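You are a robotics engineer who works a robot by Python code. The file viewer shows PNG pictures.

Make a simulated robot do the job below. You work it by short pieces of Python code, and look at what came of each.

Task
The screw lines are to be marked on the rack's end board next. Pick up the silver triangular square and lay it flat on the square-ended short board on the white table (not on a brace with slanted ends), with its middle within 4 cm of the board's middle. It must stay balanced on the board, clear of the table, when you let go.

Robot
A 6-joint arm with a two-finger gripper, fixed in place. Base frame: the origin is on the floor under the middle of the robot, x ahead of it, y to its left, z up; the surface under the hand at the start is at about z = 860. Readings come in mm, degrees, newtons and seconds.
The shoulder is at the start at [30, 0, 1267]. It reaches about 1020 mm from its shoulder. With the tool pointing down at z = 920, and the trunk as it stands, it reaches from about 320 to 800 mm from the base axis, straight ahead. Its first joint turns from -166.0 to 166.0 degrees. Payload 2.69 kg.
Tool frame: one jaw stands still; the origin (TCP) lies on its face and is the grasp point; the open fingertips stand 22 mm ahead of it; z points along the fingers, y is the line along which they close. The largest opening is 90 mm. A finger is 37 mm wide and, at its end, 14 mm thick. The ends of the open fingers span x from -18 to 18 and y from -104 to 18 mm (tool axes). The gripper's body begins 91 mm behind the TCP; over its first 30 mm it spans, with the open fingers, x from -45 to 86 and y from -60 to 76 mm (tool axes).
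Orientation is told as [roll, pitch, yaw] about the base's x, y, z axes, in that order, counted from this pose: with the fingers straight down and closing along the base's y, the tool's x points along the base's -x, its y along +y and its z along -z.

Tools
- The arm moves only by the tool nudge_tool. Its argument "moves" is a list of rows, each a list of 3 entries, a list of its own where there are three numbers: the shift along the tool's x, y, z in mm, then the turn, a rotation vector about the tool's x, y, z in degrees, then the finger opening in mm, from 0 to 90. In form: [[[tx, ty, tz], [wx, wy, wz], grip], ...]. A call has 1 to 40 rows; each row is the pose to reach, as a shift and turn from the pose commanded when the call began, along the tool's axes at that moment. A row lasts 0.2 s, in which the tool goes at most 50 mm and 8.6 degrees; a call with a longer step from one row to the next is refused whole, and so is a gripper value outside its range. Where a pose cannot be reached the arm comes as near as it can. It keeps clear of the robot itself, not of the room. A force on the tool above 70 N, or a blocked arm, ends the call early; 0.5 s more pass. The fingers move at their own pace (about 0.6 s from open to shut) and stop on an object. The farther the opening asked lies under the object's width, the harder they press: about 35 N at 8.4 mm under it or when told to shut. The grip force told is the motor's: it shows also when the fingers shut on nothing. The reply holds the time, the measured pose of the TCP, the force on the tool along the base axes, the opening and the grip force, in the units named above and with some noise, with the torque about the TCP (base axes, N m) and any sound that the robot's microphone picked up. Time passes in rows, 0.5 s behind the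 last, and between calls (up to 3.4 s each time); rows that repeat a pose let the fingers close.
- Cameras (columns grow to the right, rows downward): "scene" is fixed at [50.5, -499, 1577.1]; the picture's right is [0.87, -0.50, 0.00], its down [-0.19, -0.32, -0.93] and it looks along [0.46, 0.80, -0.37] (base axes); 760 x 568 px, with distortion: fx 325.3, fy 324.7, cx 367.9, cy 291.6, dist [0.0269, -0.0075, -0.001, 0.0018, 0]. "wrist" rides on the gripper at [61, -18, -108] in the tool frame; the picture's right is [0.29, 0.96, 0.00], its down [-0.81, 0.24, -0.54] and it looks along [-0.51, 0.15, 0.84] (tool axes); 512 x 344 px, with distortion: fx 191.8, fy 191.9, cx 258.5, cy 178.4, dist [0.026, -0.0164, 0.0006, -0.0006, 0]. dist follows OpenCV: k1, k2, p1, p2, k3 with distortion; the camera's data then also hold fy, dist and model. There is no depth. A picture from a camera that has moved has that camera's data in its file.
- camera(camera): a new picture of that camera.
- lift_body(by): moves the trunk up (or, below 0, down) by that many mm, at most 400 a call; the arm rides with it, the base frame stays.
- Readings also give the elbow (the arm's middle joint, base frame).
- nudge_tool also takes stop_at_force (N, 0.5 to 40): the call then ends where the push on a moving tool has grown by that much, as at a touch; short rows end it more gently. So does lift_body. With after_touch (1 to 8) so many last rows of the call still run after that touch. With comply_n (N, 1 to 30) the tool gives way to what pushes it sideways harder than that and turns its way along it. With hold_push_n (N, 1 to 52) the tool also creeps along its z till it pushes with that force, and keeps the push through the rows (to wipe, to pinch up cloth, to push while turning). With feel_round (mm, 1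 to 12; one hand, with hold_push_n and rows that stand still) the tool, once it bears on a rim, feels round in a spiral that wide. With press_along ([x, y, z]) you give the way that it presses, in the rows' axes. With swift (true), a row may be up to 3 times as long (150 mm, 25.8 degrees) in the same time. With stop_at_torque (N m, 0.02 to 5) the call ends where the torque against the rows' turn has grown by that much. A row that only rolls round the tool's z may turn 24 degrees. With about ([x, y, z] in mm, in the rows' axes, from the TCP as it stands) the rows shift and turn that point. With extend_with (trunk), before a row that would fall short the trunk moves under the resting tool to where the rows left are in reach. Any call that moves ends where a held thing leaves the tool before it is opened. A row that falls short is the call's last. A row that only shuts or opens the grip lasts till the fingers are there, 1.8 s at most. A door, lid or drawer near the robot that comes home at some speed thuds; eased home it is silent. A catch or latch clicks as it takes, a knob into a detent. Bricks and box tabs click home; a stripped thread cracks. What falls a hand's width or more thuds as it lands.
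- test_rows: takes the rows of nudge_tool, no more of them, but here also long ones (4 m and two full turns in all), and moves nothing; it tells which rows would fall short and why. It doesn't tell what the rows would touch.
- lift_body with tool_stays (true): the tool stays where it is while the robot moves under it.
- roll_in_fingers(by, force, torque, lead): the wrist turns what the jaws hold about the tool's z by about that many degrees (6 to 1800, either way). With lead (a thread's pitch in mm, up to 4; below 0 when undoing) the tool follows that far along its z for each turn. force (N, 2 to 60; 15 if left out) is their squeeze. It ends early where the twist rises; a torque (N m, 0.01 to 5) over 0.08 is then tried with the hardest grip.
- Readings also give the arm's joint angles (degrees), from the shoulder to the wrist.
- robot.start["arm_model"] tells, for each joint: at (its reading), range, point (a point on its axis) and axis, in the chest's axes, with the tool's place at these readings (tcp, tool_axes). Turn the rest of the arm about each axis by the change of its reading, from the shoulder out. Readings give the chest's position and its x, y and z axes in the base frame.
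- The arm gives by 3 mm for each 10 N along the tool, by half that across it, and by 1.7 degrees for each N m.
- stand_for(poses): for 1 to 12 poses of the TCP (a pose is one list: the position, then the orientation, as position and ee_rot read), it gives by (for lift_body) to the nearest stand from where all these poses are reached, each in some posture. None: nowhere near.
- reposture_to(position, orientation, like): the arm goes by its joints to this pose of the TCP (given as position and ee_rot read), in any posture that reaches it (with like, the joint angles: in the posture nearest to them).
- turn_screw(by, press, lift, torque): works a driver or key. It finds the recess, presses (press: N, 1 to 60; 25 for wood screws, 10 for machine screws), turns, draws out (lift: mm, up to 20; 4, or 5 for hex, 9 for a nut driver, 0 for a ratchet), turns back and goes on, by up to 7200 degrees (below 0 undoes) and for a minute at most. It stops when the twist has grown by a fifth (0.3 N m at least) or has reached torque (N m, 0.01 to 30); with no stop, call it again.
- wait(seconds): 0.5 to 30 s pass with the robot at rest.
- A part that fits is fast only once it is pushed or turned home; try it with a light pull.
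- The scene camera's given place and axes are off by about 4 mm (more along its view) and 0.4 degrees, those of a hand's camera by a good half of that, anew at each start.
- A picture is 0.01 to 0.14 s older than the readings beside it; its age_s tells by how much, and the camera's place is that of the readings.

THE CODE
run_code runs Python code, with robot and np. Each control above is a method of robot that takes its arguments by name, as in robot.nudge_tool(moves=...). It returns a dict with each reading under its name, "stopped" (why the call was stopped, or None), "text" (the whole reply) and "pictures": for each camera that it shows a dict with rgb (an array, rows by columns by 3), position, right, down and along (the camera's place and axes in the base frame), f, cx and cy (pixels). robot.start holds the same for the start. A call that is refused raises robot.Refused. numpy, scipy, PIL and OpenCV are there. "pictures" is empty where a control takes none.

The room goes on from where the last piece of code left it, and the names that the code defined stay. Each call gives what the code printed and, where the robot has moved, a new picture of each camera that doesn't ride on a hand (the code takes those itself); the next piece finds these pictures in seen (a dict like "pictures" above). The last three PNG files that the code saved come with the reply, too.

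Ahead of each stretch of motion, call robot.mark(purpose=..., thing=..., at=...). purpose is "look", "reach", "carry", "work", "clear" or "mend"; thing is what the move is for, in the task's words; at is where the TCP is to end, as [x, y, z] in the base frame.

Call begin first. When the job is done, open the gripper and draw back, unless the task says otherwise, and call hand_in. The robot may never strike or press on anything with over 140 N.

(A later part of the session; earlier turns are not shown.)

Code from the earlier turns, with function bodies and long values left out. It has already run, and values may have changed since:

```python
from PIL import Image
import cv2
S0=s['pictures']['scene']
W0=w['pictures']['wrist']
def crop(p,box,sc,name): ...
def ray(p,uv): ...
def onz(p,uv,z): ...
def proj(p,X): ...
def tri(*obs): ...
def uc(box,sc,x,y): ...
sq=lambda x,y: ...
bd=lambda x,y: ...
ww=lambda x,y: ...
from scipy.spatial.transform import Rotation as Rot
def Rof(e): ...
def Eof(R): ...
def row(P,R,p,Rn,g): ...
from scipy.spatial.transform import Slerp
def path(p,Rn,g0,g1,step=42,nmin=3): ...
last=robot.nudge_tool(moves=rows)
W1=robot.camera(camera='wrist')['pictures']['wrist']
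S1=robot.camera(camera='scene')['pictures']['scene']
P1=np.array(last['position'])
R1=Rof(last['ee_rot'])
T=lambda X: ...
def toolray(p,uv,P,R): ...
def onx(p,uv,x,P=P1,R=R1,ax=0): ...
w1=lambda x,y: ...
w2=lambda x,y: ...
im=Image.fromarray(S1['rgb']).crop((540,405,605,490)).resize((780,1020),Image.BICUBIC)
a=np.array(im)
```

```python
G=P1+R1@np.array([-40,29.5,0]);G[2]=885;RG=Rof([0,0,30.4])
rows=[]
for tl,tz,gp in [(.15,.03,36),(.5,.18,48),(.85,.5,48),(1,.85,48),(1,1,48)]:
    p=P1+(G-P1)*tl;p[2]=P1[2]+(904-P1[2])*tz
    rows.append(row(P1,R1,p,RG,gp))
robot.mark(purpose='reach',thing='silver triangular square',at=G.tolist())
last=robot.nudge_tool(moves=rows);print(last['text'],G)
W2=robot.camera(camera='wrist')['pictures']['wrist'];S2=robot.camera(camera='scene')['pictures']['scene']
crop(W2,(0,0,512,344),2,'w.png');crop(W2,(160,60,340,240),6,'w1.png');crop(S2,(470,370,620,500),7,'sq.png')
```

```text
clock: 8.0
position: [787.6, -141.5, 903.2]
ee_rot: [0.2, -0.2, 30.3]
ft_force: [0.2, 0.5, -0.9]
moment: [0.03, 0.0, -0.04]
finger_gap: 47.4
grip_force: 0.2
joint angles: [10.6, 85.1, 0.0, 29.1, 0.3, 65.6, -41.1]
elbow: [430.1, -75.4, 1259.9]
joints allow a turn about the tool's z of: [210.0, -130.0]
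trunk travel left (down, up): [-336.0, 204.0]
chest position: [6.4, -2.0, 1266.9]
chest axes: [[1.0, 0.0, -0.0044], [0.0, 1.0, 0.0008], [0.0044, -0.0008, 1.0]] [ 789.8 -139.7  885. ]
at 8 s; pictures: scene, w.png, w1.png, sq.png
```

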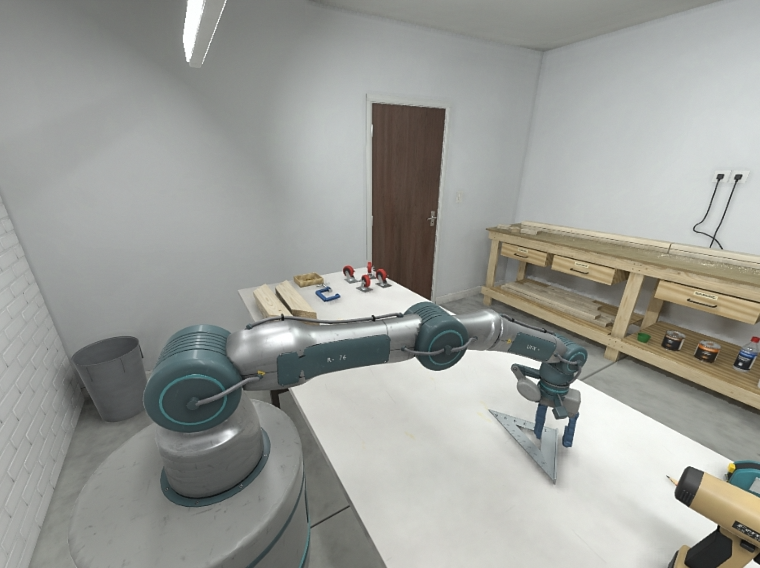

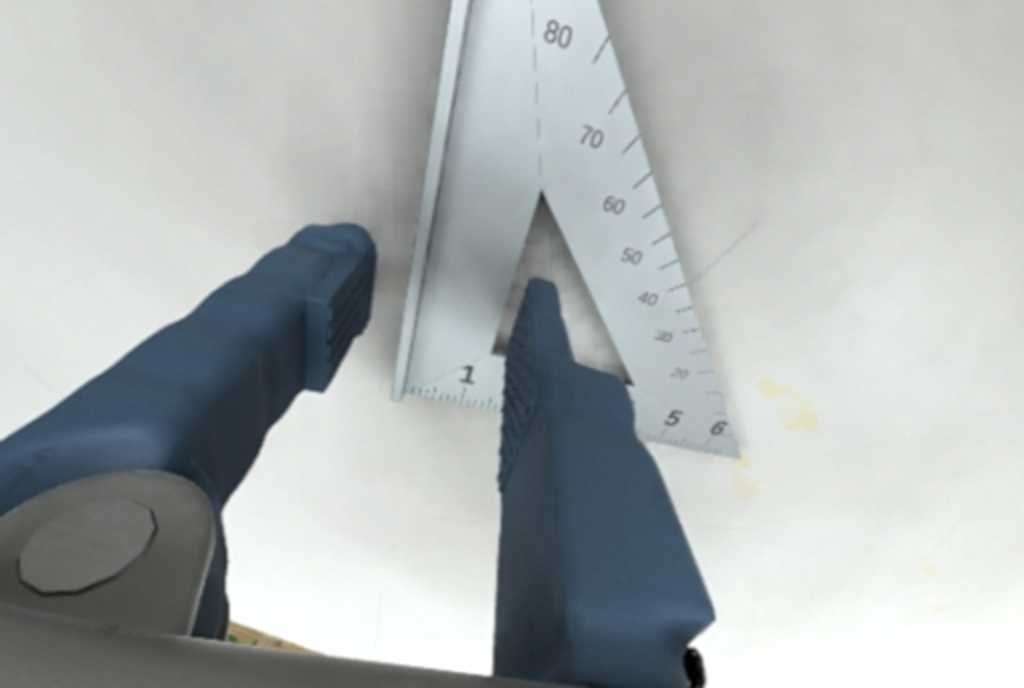

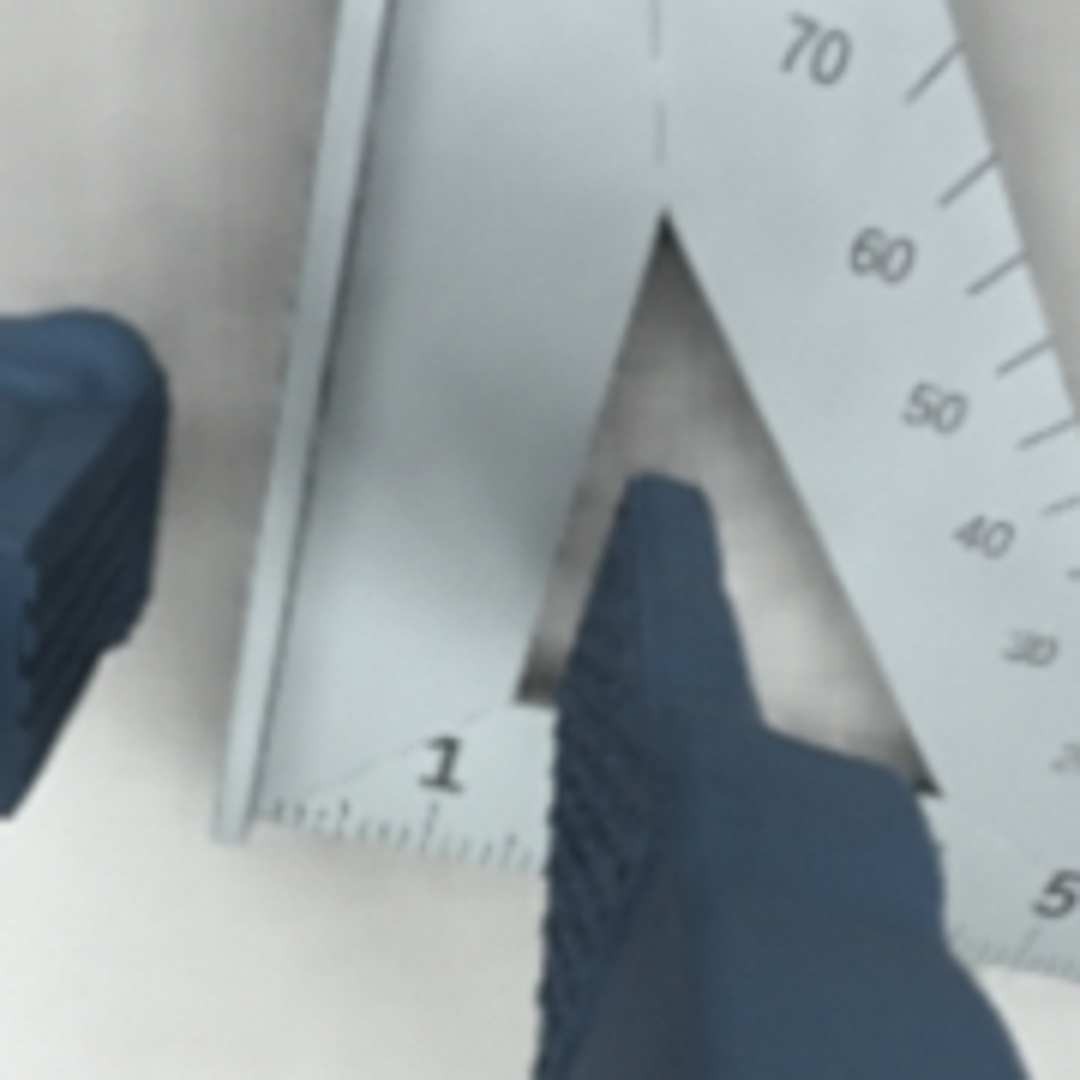

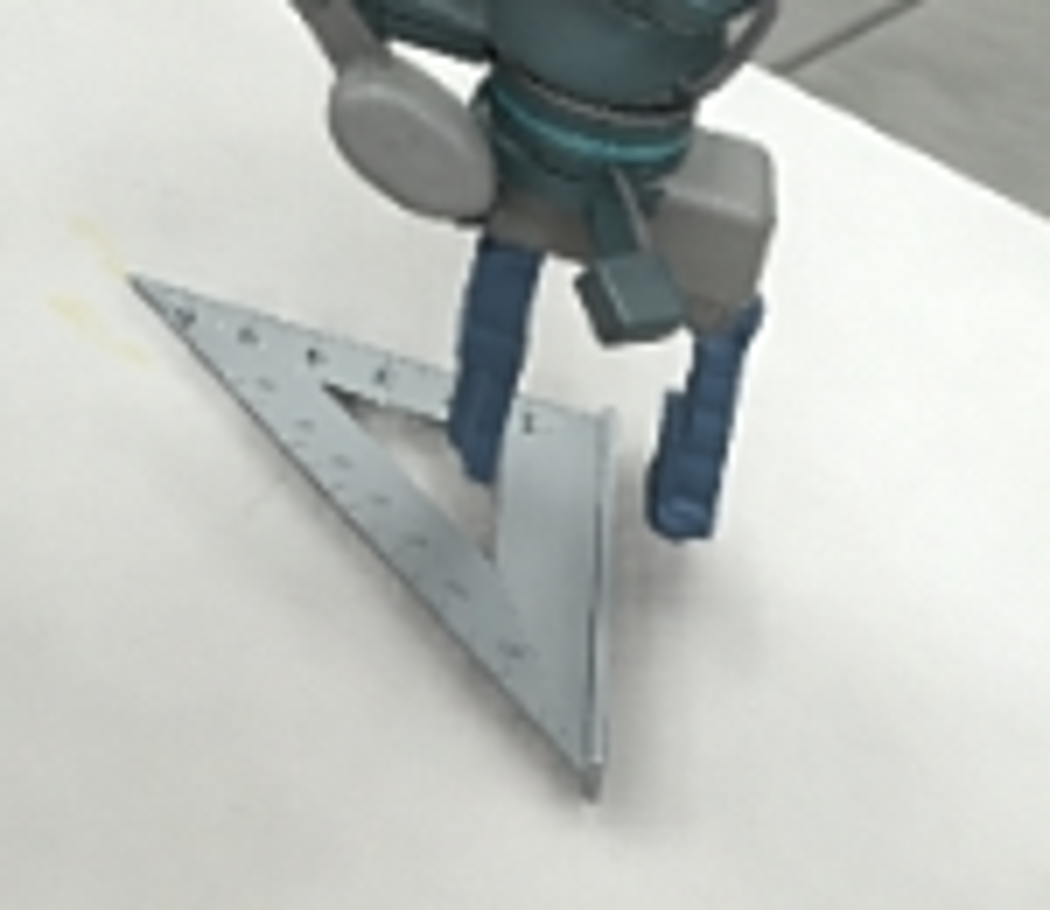

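```python
P2=np.array(last['position']);R2=Rof(last['ee_rot']);T2=lambda X:R2.T@(X-P2)
w3=lambda x,y:uc((160,60),6,x,y)
for nme,a,b in [('hole near',w1(753,250),w3(666,207)),('fence far',w1(404,671),w3(229,843)),('tip',ww(720,469),ww(742,458)),('70',w1(864,155),w3(814,52)),('60',w1(905,281),w3(882,256)),('80',ww(587,194),ww(558,35)),('stain',ww(738,415),ww(768,387)),('scratch',ww(726,301),ww(758,222))]:
    X,e=tri((W1,a),(W2,b));print(nme,X,round(e[0],1),T2(X))
for z in (869,872):
    print(z,[T2(onz(W2,w3(*q),z+dz)) for q,dz in (((666,207),0),((515,702),0),((945,798),-3),((212,840),11),((246,846),11),((340,0),11),((385,0),11))])
```

```text
hole near [ 751.8 -166.1  878.4] 0.6 [43.4 -3.3 24.6]
fence far [ 854.6 -144.3  878.3] 0.2 [-56.4 -36.3  24.9]
tip [760.   -5.8 877.8] 0.5 [-44.5 131.   26. ]
70 [ 731.3 -166.5  877.7] 0.2 [61.3  6.7 25.3]
60 [ 737.8 -146.8  879.5] 0.4 [45.8 20.5 23.6]
80 [ 723.8 -191.4  877.8] 0.4 [ 80.3 -10.9  25.1]
stain [731.9 -36.1 874.6] 0.2 [ -4.9 119.   29. ]
scratch [ 703.5 -104.7  870.9] 0.0 [54.2 74.1 32.3]
869 [array([42.6, -1.8, 34. ]), array([-26.5,  -1.5,  34.3]), array([-26.2,  67.5,  37.5]), array([-54.8, -38.4,  23.3]), array([-54.5, -33.6,  23.3]), array([ 52.3, -38.6,  22.9]), array([ 53.5, -34.5,  22.9])]
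872 [array([43. , -2.1, 31. ]), array([-24.6,  -1.8,  31.3]), array([-24.4,  65.8,  34.5]), array([-52.1, -37.9,  20.2]), array([-51.8, -33.2,  20.3]), array([ 52.5, -38.1,  19.9]), array([ 53.7, -34.1,  19.9])]
at 8 s; pictures: none, as the robot has not moved
```

```python
robot.mark(purpose='reach',thing='silver triangular square',at=[787.,-142.,884.])
last=robot.nudge_tool(moves=[[[0.5,0,5],[0,0,0],48],[[1,0,10],[0,0,0],48],[[1,0,14],[0,0,0],48],[[1,0,17],[0,0,0],48],[[1,0,19],[0,0,0],48]],stop_at_force=3);print(last['text'])
W3=robot.camera(camera='wrist')['pictures']['wrist'];S3=robot.camera(camera='scene')['pictures']['scene']
crop(W3,(160,40,340,220),6,'w1.png');crop(S3,(470,370,620,500),7,'sq.png')
```

```text
clock: 9.3
position: [787.2, -141.1, 884.1]
ee_rot: [0.2, -0.1, 30.3]
ft_force: [-0.2, 0.0, 0.6]
moment: [-0.01, -0.01, 0.01]
finger_gap: 47.4
grip_force: 0.1
joint angles: [10.7, 88.1, 0.0, 25.7, 0.3, 66.0, -41.1]
elbow: [433.1, -74.0, 1239.9]
joints allow a turn about the tool's z of: [210.0, -130.0]
trunk travel left (down, up): [-336.0, 204.0]
chest position: [6.6, -2.0, 1266.9]
chest axes: [[1.0, 0.0, -0.0046], [0.0, 1.0, 0.0008], [0.0046, -0.0008, 1.0]]
at 9 s; pictures: scene, w1.png, sq.png
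```

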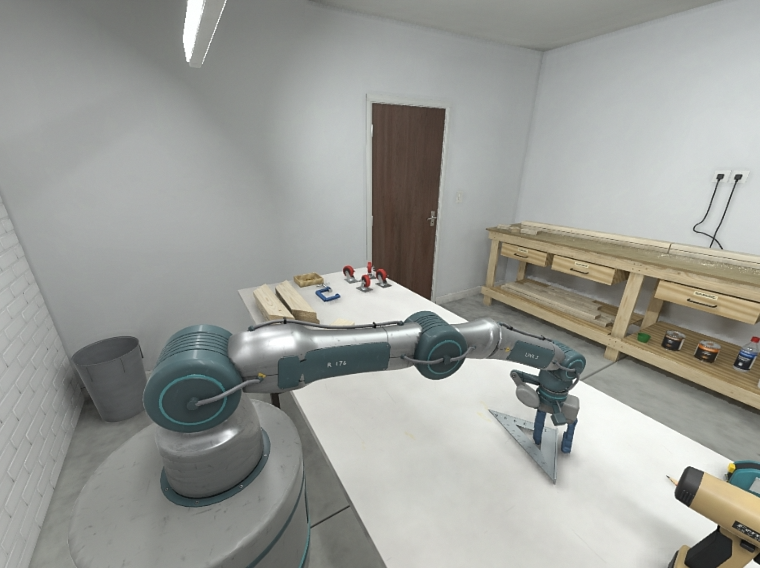

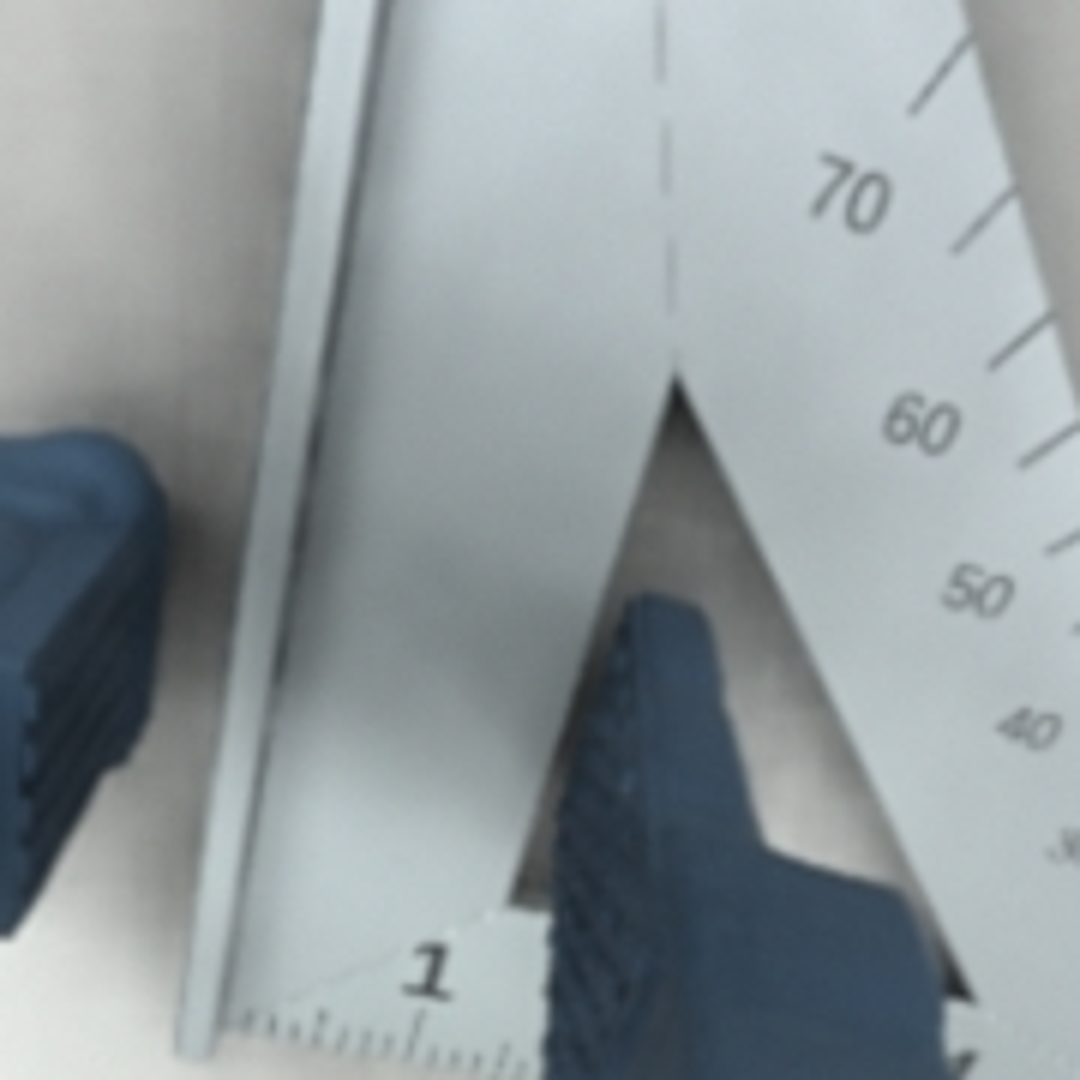

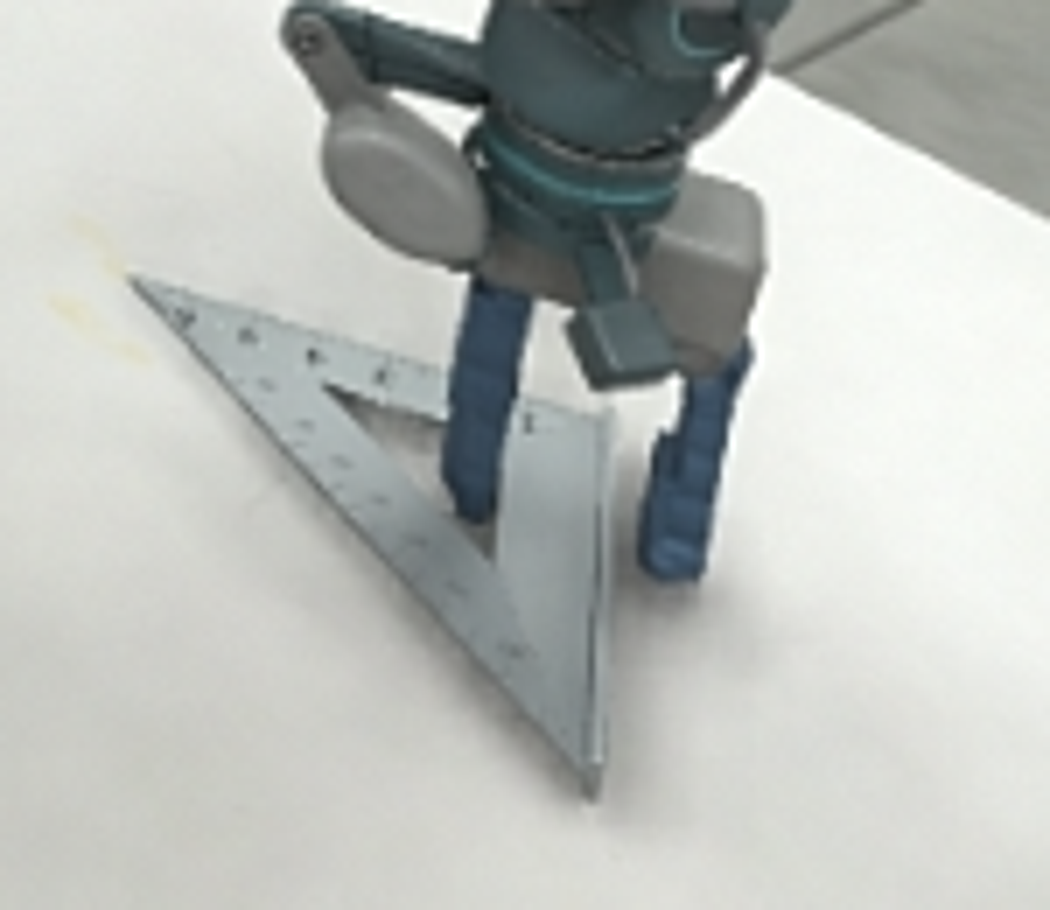

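```python
P3=np.array(last['position']);R3=Rof(last['ee_rot']);T3=lambda X:R3.T@(X-P3)
w4=lambda x,y:uc((160,40),6,x,y)
for nme,a,b,c in [('hole near',w1(753,250),w3(666,207),w4(676,372)),('fence far',w1(404,671),w3(229,843),w4(194,1058)),('70',w1(864,155),w3(814,52),w4(851,197)),('60',w1(905,281),w3(882,256),w4(921,425))]:
    X,e=tri((W1,a),(W2,b),(W3,c));Y,_=tri((W2,b),(W3,c));print(nme,X,np.round(e,1),T3(X),Y)
print(tri((W2,w3(515,702)),(W3,w4(505,907))),tri((W2,w3(945,798)),(W3,w4(980,1005))))
```

```text
hole near [ 752.3 -166.1  878.1] [0.2 1.1 1. ] [42.7 -4.   5.9] [ 751.2 -168.7  893.6]
fence far [ 852.1 -145.9  881.8] [0.2 0.7 0.5] [-53.6 -36.9   2.3] [ 846.6 -147.9  887.8]
70 [ 731.8 -166.2  876. ] [0.3 0.8 1. ] [60.5  6.3  8. ] [ 729.7 -162.4  852.8]
60 [ 738.3 -146.3  877.7] [0.1 1.  1.1] [44.8 20.2  6.4] [ 737.8 -142.   864.7]
(array([ 803.6, -136.9,  886. ]), [np.float64(0.9423663231300942), np.float64(0.9423663231301334)]) (array([776. , -74.2, 871.1]), [np.float64(1.0061156916331846), np.float64(1.006115691633128)])
at 9 s; pictures: none, as the robot has not moved
```

```python
last=robot.nudge_tool(moves=[[[0,-1.5,0],[0,0,0],42],[[0,-2,0],[0,0,0],36],[[0,-2,0],[0,0,0],30],[[0,-2,0],[0,0,0],24]]);print(last['text'])
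W4=robot.camera(camera='wrist')['pictures']['wrist'];S4=robot.camera(camera='scene')['pictures']['scene']
crop(W4,(0,0,512,344),2,'w.png');crop(S4,(470,370,620,500),7,'sq.png')
```

```text
clock: 10.9
position: [788.4, -144.8, 883.2]
ee_rot: [0.1, -0.2, 30.3]
ft_force: [0.2, 1.1, 0.0]
mean force: [-0.09, -0.06, 0.26]
moment: [0.11, 0.05, -0.05]
finger_gap: 35.7
grip_force: 34.5
joint angles: [10.8, 88.6, 0.0, 24.6, 0.3, 66.5, -41.2]
elbow: [429.4, -76.6, 1236.2]
joints allow a turn about the tool's z of: [210.0, -130.0]
trunk travel left (down, up): [-336.0, 204.0]
chest position: [6.2, -1.9, 1266.9]
chest axes: [[1.0, 0.0, -0.0043], [0.0, 1.0, 0.0007], [0.0043, -0.0007, 1.0]]
at 11 s; pictures: scene, w.png, sq.png
```

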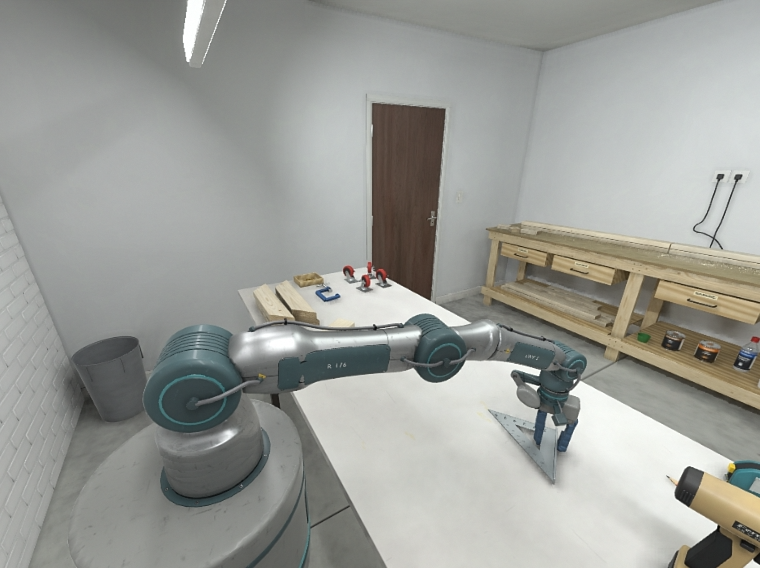

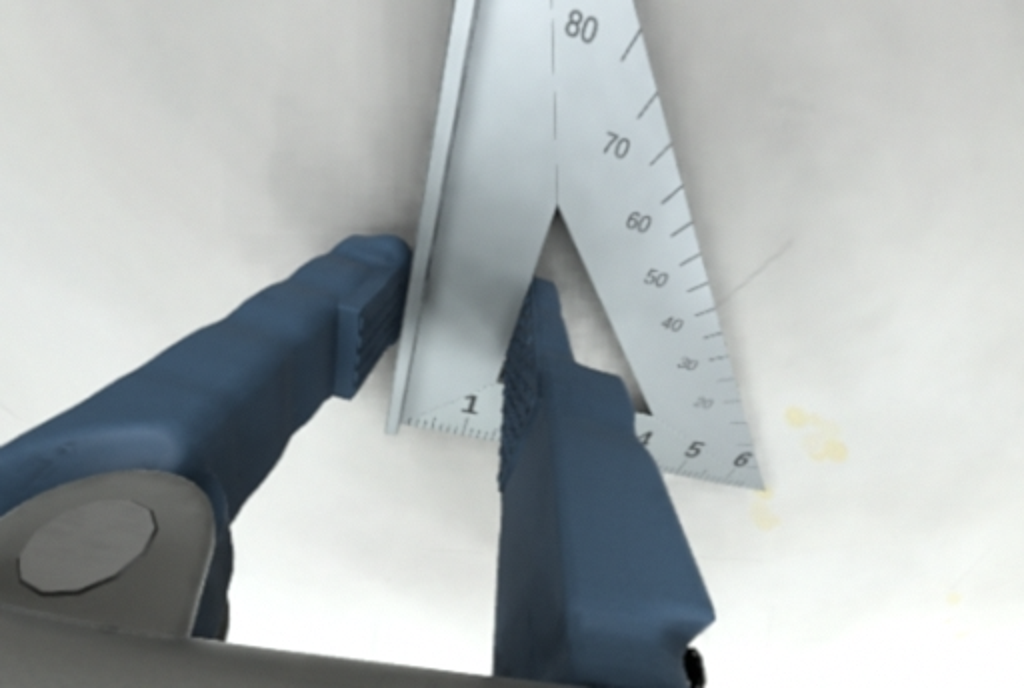

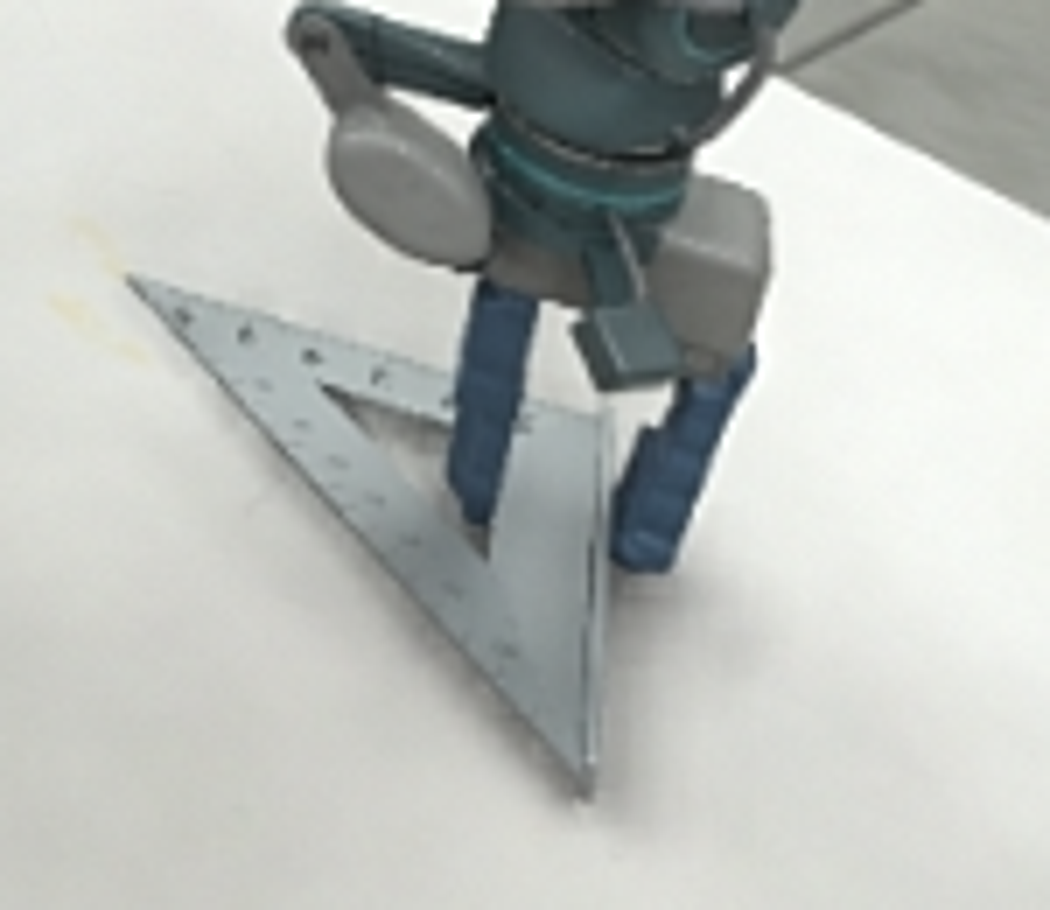

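```python
w5=lambda x,y:uc((350,30),4,x,y)
print('brace2 low corner',onz(W0,w5(351,780),860),onz(S0,bd(537,457),860),tri((W0,w5(351,780)),(S0,bd(537,457))))
print('brace2 low corner top',onz(W0,w5(388,815),898),onz(S0,bd(537,424),898))
print('brace2 up corner top',onz(W0,w5(460,856),936),onz(S0,bd(516,378),936))
print('brace1 low corner',onz(W0,w5(506,635),860),onz(S0,bd(387,496),860))
print('brace2 low other',onz(S0,bd(392,443),860),'brace1 other',onz(S0,bd(243,474),860))
C=np.array([430,588.]);ab=np.radians(31.7);ub=np.array([np.cos(ab),np.sin(ab)]);nb=np.array([-ub[1],ub[0]])
D=C+22*ub-28*nb;print(D)
SQ=np.array([[-53,-36],[125,-36],[-53,144]])
pts=np.array([np.r_[D-x*ub+y*nb,902] for x,y in SQ]);print(pts)
a=np.array(Image.fromarray(S0['rgb']).crop((230,250,410,410)).resize((1080,960),Image.BICUBIC))
cv2.polylines(a,[((proj(S0,pts)-[230,250]+.5)*6).astype(np.int32)],True,(255,0,0),2);Image.fromarray(a).save('bd.png')
a=np.array(Image.fromarray(W0['rgb']).resize((1024,688),Image.BICUBIC))
cv2.polylines(a,[((proj(W0,pts)+.5)*2).astype(np.int32)],True,(255,0,0),2);Image.fromarray(a).save('w.png')
```

```text
brace2 low corner [520.6 781.4 860. ] [524.3 786.9 860. ] (array([511.3, 754.9, 877.6]), [np.float64(1.2512049598218324), np.float64(1.2512049598218251)])
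brace2 low corner top [514.9 767.5 898. ] [519.3 768.9 898. ]
brace2 up corner top [504.7 770.1 936. ] [508.1 777.6 936. ]
brace1 low corner [400.2 780.4 860. ] [403.4 784.6 860. ]
brace2 low other [433.8 865.9 860. ] brace1 other [318.8 873.  860. ]
[463.4 575.7]
[[527.4 573.  902. ]
 [376.  479.4 902. ]
 [432.9 726.1 902. ]]
at 11 s; pictures: bd.png, w.png
```

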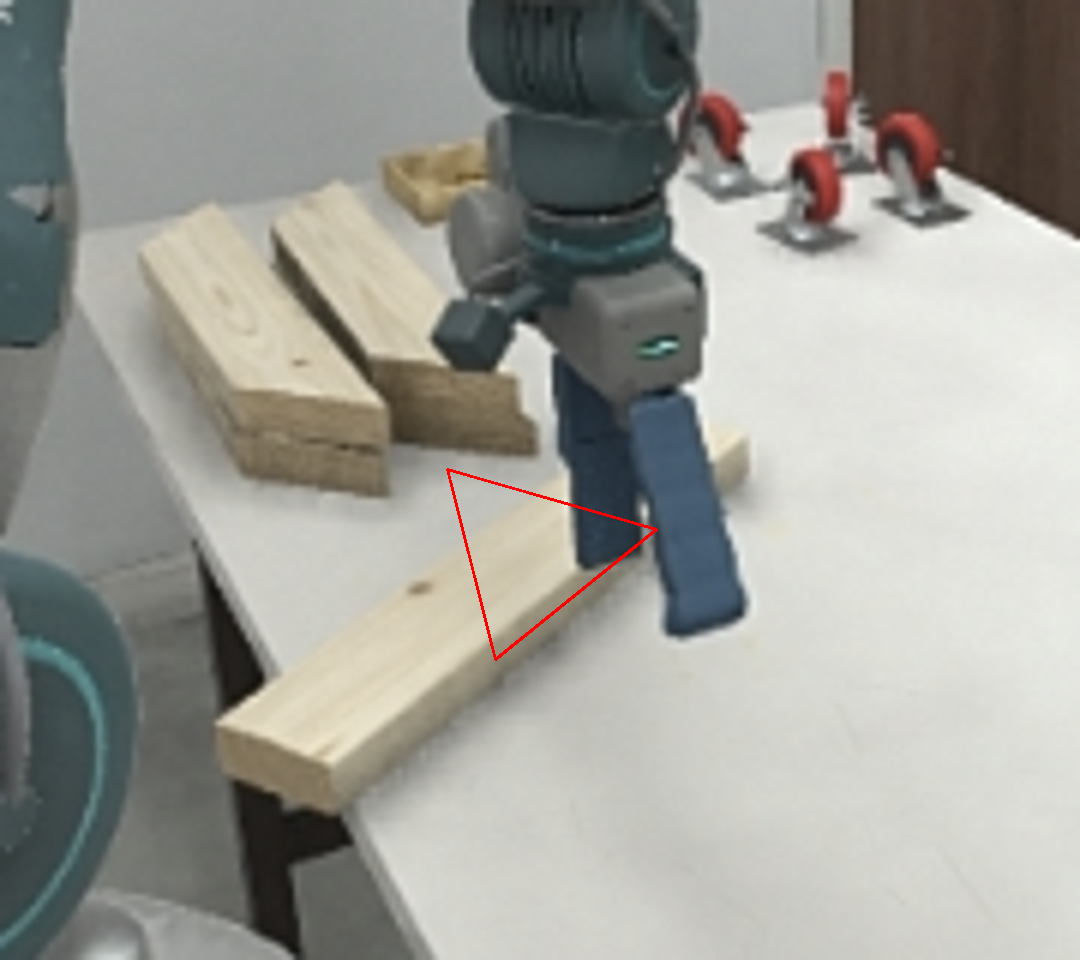

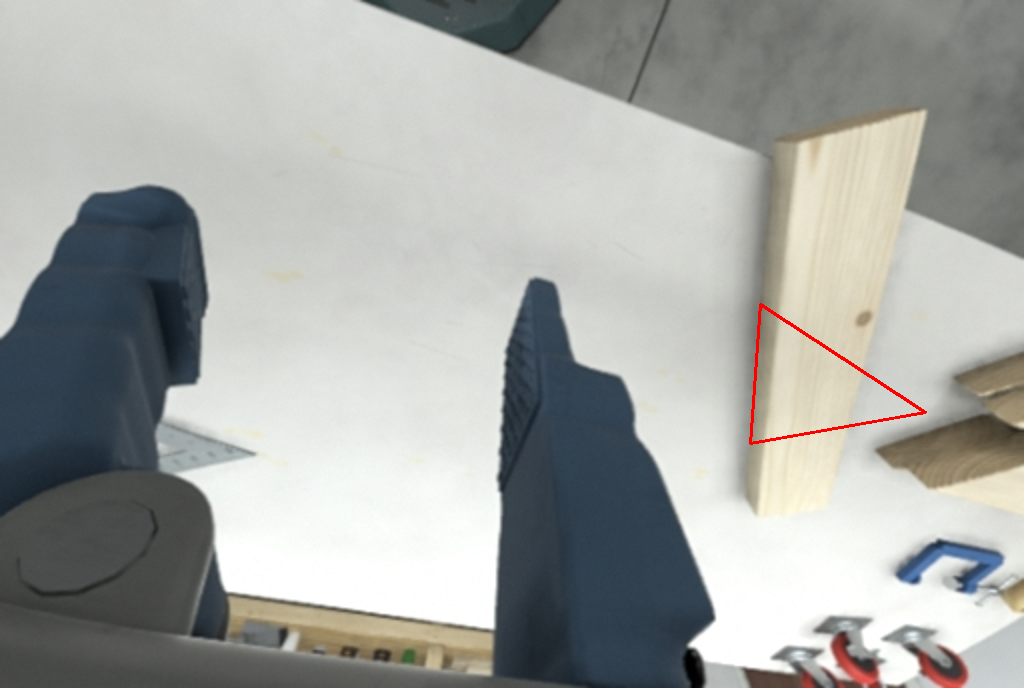

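```python
P=np.array(last['position']);R=Rof(last['ee_rot'])
RD=Rof([0,0,31.7])@Rot.from_rotvec([1.5,0,0],degrees=True).as_matrix()
E=np.r_[D,955]
ctrl=np.array([P,P+[-5,3,70],P+[-30,30,130],np.r_[D+[60,-110],1000],np.r_[D,990],E])
from math import comb
ts=np.linspace(0,1,2000);cur=sum(comb(5,i)*((1-ts)**(5-i)*ts**i)[:,None]*ctrl[i] for i in range(6))
L=np.r_[0,np.cumsum(np.linalg.norm(np.diff(cur,axis=0),axis=1))]
N=31;sl=Slerp([0,1],Rot.from_matrix([R,RD]));rows=[];pp=[]
for i in range(1,N+1):
    t=i/N;t=t*t*(3-2*t);p=np.array([np.interp(t*L[-1],L,cur[:,k]) for k in range(3)]);pp.append(p)
    rows.append(row(P,R,p,sl(t).as_matrix(),24))
pp=np.array(pp);print(pp[::2],np.linalg.norm(np.diff(pp,axis=0),axis=1).max())
tr=robot.test_rows(moves=rows)['text'];print(tr)
if 'every row' in tr:
    robot.mark(purpose='carry',thing='silver triangular square',at=[float(D[0]),float(D[1]),920.])
    last=robot.nudge_tool(moves=rows);print(last['text'])
    W5=robot.camera(camera='wrist')['pictures']['wrist'];S5=robot.camera(camera='scene')['pictures']['scene']
    crop(W5,(0,0,512,344),2,'w.png');crop(S5,(230,250,410,410),6,'bd.png')
```

```text
[[ 788.2 -144.7  885.8]
 [ 785.6 -141.7  904.8]
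 [ 774.5 -121.9  932.5]
 [ 754.7  -80.7  953.8]
 [ 729.7  -25.8  968.4]
 [ 701.2   38.3  978.6]
 [ 670.4  108.5  985.5]
 [ 638.3  182.1  989.8]
 [ 606.   256.4  991.9]
 [ 574.5  328.9  992. ]
 [ 544.7  396.9  990.4]
 [ 517.7  457.9  987.1]
 [ 494.6  509.5  982. ]
 [ 476.5  548.7  974.7]
 [ 465.3  572.   963.8]
 [ 463.4  575.7  955. ]] 40.60838809324814
every row is in reach
clock: 18.3
position: [461.5, 576.4, 953.6]
ee_rot: [-1.4, 0.2, 31.7]
ft_force: [0.1, 0.2, -1.5]
moment: [-0.01, -0.03, -0.01]
finger_gap: 35.7
grip_force: 34.4
joint angles: [-53.6, 68.2, 0.0, 57.4, -1.4, 55.0, 22.7]
elbow: [261.4, 315.2, 1382.4]
joints allow a turn about the tool's z of: [150.0, -190.0]
trunk travel left (down, up): [-336.0, 204.0]
chest position: [2.5, 3.7, 1267.0]
chest axes: [[1.0, 0.0, -0.0029], [0.0, 1.0, -0.0033], [0.0029, 0.0033, 1.0]]
at 18 s; pictures: scene, w.png, bd.png
```

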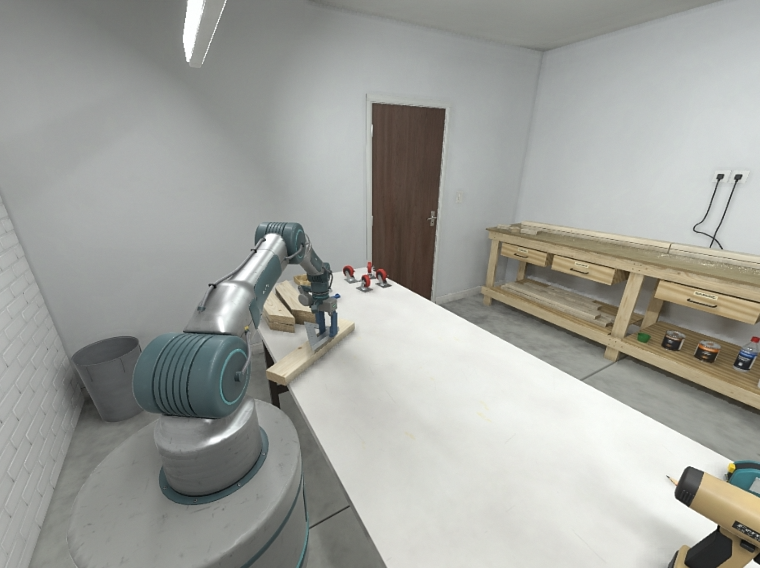

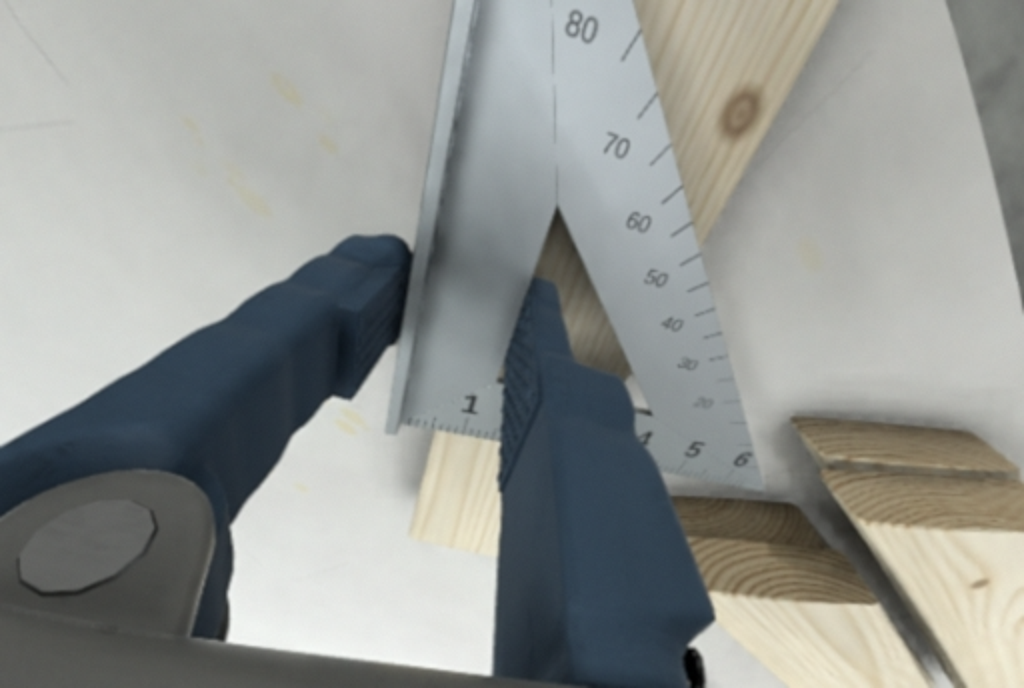

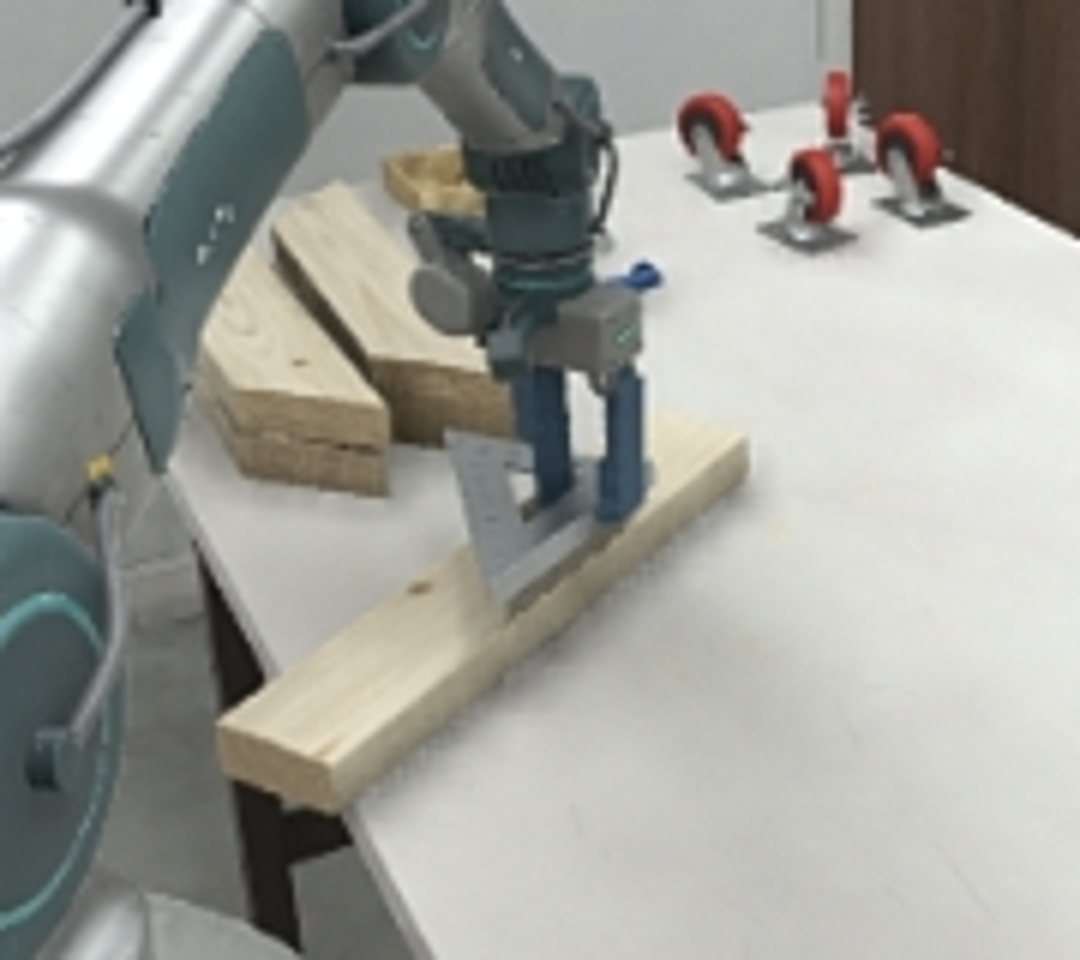

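```python
Bf=lambda X:np.array([(X[:2]-C)@ub,(X[:2]-C)@nb,X[2]])
print('knot',tri((W0,w5(327,517)),(W5,ww(739,114))))
print('far R',tri((W0,w5(113,911)),(W5,ww(411,537))),tri((W0,w5(113,911)),(W5,ww(411,537)),(S0,bd(748,436))))
for nme,q in [('far R',(411,537)),('R edge',(434,432)),('far end',(497,555)),('L edge',(838,2)),('L edge',(704,243)),('L edge',(630,378))]:
    print(nme,Bf(onz(W5,ww(*q),898)))
for q in [(195,165),(455,98),(113,911),(257,897)]: print('W0',Bf(onz(W0,w5(*q),898)))
for q in [(332,768),(217,722),(748,436),(660,412)]: print('S',Bf(onz(S5,bd(*q),898)))
print('tcp',Bf(np.array(last['position'])))
```

```text
knot (array([361.9, 580.7, 899.4]), [np.float64(0.8795106656715669), np.float64(0.8795106656716168)])
far R (array([645.5, 667.3, 896.9]), [np.float64(1.1354842123775688), np.float64(1.13548421237781)]) (array([647.4, 668.6, 897. ]), [np.float64(2.5135386347194535), np.float64(0.22344844092720134), np.float64(2.692596896396087)])
far R [225.3 -45.8 898. ]
R edge [122.2 -48.1 898. ]
far end [227.1  17.8 898. ]
L edge [-97.5  42.1 898. ]
L edge [-17.8  41.6 898. ]
L edge [ 54.2  42.2 898. ]
W0 [-229.7  -44.1  898. ]
W0 [-229.1   44.6  898. ]
W0 [221. -47. 898.]
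W0 [229.5  43.3 898. ]
S [-228.3  -46.2  898. ]
S [-226.9   42.2  898. ]
S [230.8 -44.8 898. ]
S [233.   35.6 898. ]
tcp [ 20.7 -26.4 953.6]
at 18 s; pictures: none, as the robot has not moved
```

```python
P=np.array(last['position']);R=Rof(last['ee_rot'])
D2=C+22*ub-30.5*nb
zs=[949,944,939,934,929.5,926,923.5,922,921,920,919,918,917,916]
rows=[row(P,R,np.r_[P[:2]+(D2-P[:2])*min(1,(i+1)/4),z],R,24) for i,z in enumerate(zs)]
robot.mark(purpose='carry',thing='silver triangular square',at=[float(D2[0]),float(D2[1]),920.])
last=robot.nudge_tool(moves=rows,stop_at_force=2.5);print(last['text'])
W6=robot.camera(camera='wrist')['pictures']['wrist'];S6=robot.camera(camera='scene')['pictures']['scene']
crop(W6,(0,0,512,344),2,'w.png');crop(S6,(260,290,370,390),9,'bd.png')
```

```text
clock: 21.1
position: [465.8, 573.5, 922.4]
ee_rot: [-1.7, 0.1, 31.7]
ft_force: [0.6, -0.5, -0.4]
moment: [0.05, -0.06, -0.04]
finger_gap: 35.7
grip_force: 33.8
joint angles: [-53.4, 71.4, 0.0, 55.9, -2.0, 53.2, 23.0]
elbow: [270.1, 317.7, 1358.2]
joints allow a turn about the tool's z of: [150.0, -190.0]
trunk travel left (down, up): [-336.0, 204.0]
chest position: [2.4, 3.7, 1267.0]
chest axes: [[1.0, 0.0, -0.0029], [0.0, 1.0, -0.0033], [0.0029, 0.0033, 1.0]]
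stopped in row 12: the force on the tool changed by as much as was asked; the commanded pose now lies on the row's line, as far along as the tool got
at 21 s; pictures: scene, w.png, bd.png
```

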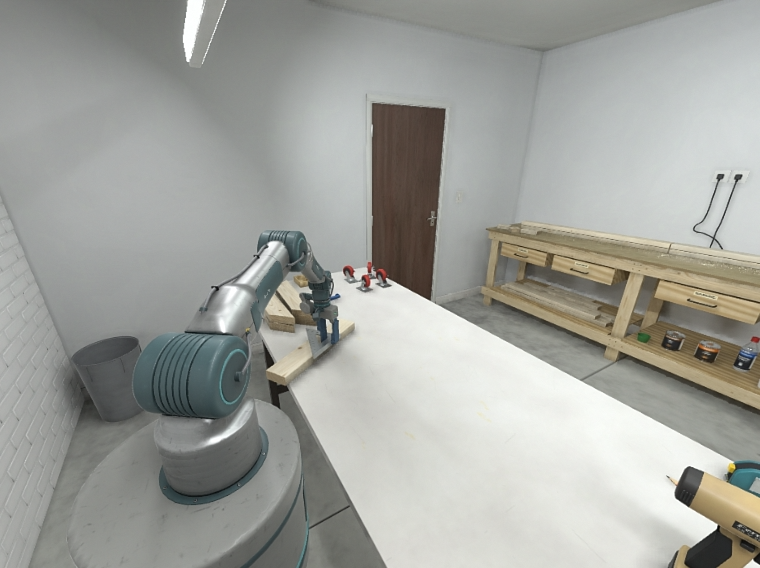

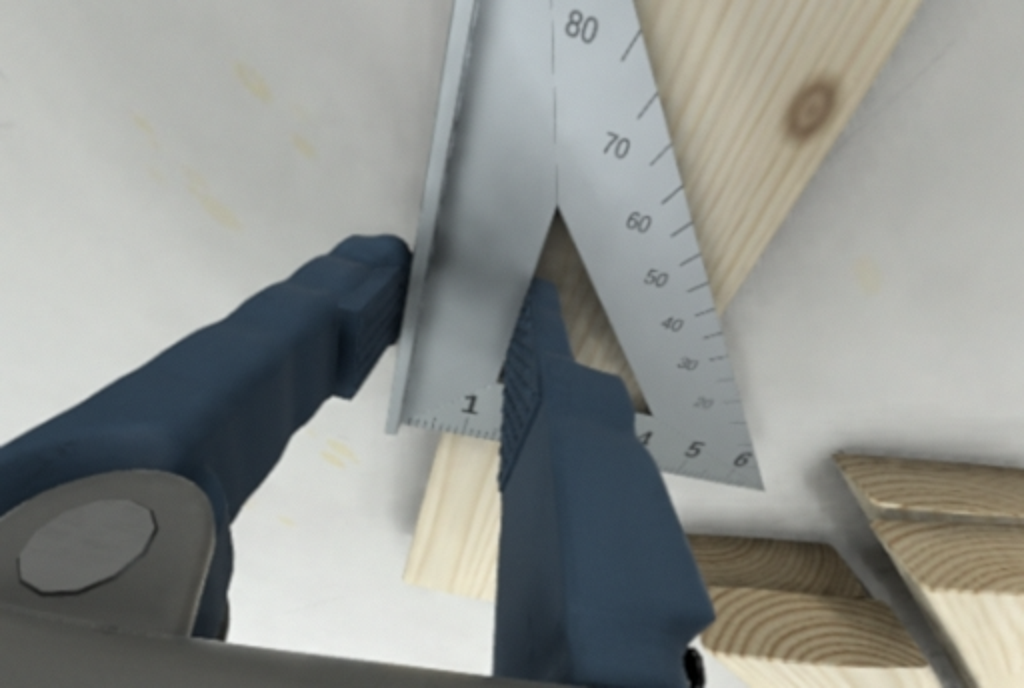

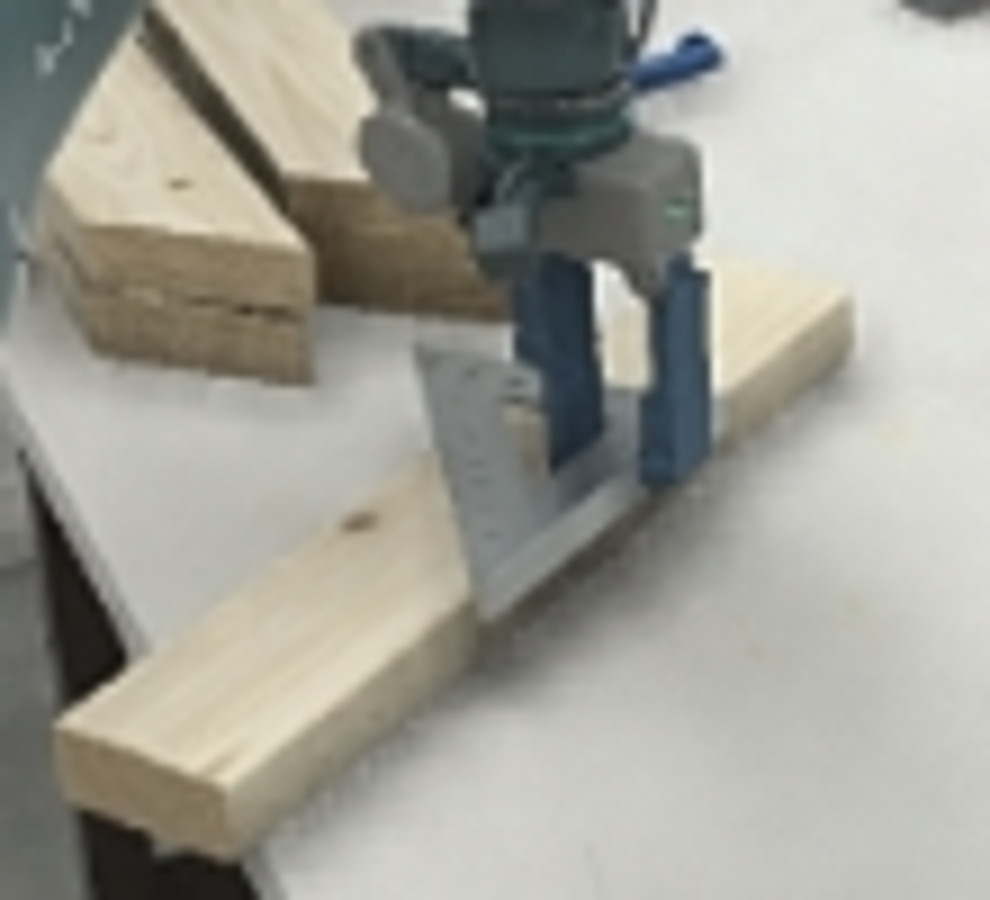

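```python
P6=np.array(last['position']);R6=Rof(last['ee_rot'])
print([R6.T@(onz(W6,ww(*q),899)-P6) for q in [(403,577),(442,434),(922,2),(722,316)]])
robot.mark(purpose='clear',thing='silver triangular square',at=[float(P6[0]),float(P6[1]),float(P6[2])])
last=robot.nudge_tool(moves=[[[0,0,0],[0,0,0],g_] for g_ in (31,34.5,38,44)]);print(last['text'])
W7=robot.camera(camera='wrist')['pictures']['wrist'];S7=robot.camera(camera='scene')['pictures']['scene']
crop(W7,(0,0,512,344),2,'w.png');crop(S7,(260,290,370,390),9,'bd.png')
```

```text
[array([-196.3,  -16.5,   23.6]), array([-70.3, -15.9,  23.8]), array([112.7,  72.7,  21.4]), array([20.4, 72.3, 21.3])]
clock: 22.5
position: [465.7, 575.4, 921.4]
ee_rot: [-1.7, 0.2, 31.7]
ft_force: [-0.2, -0.9, -1.4]
mean force: [-0.12, 0.09, -0.48]
moment: [0.02, 0.0, -0.01]
finger_gap: 44.0
grip_force: 0.1
joint angles: [-53.4, 71.6, 0.0, 55.5, -1.9, 53.4, 22.8]
elbow: [267.4, 321.5, 1359.1]
joints allow a turn about the tool's z of: [150.0, -190.0]
trunk travel left (down, up): [-336.0, 204.0]
chest position: [2.4, 3.7, 1267.0]
chest axes: [[1.0, 0.0, -0.0028], [0.0, 1.0, -0.0033], [0.0028, 0.0033, 1.0]]
at 23 s; pictures: scene, w.png, bd.png
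```

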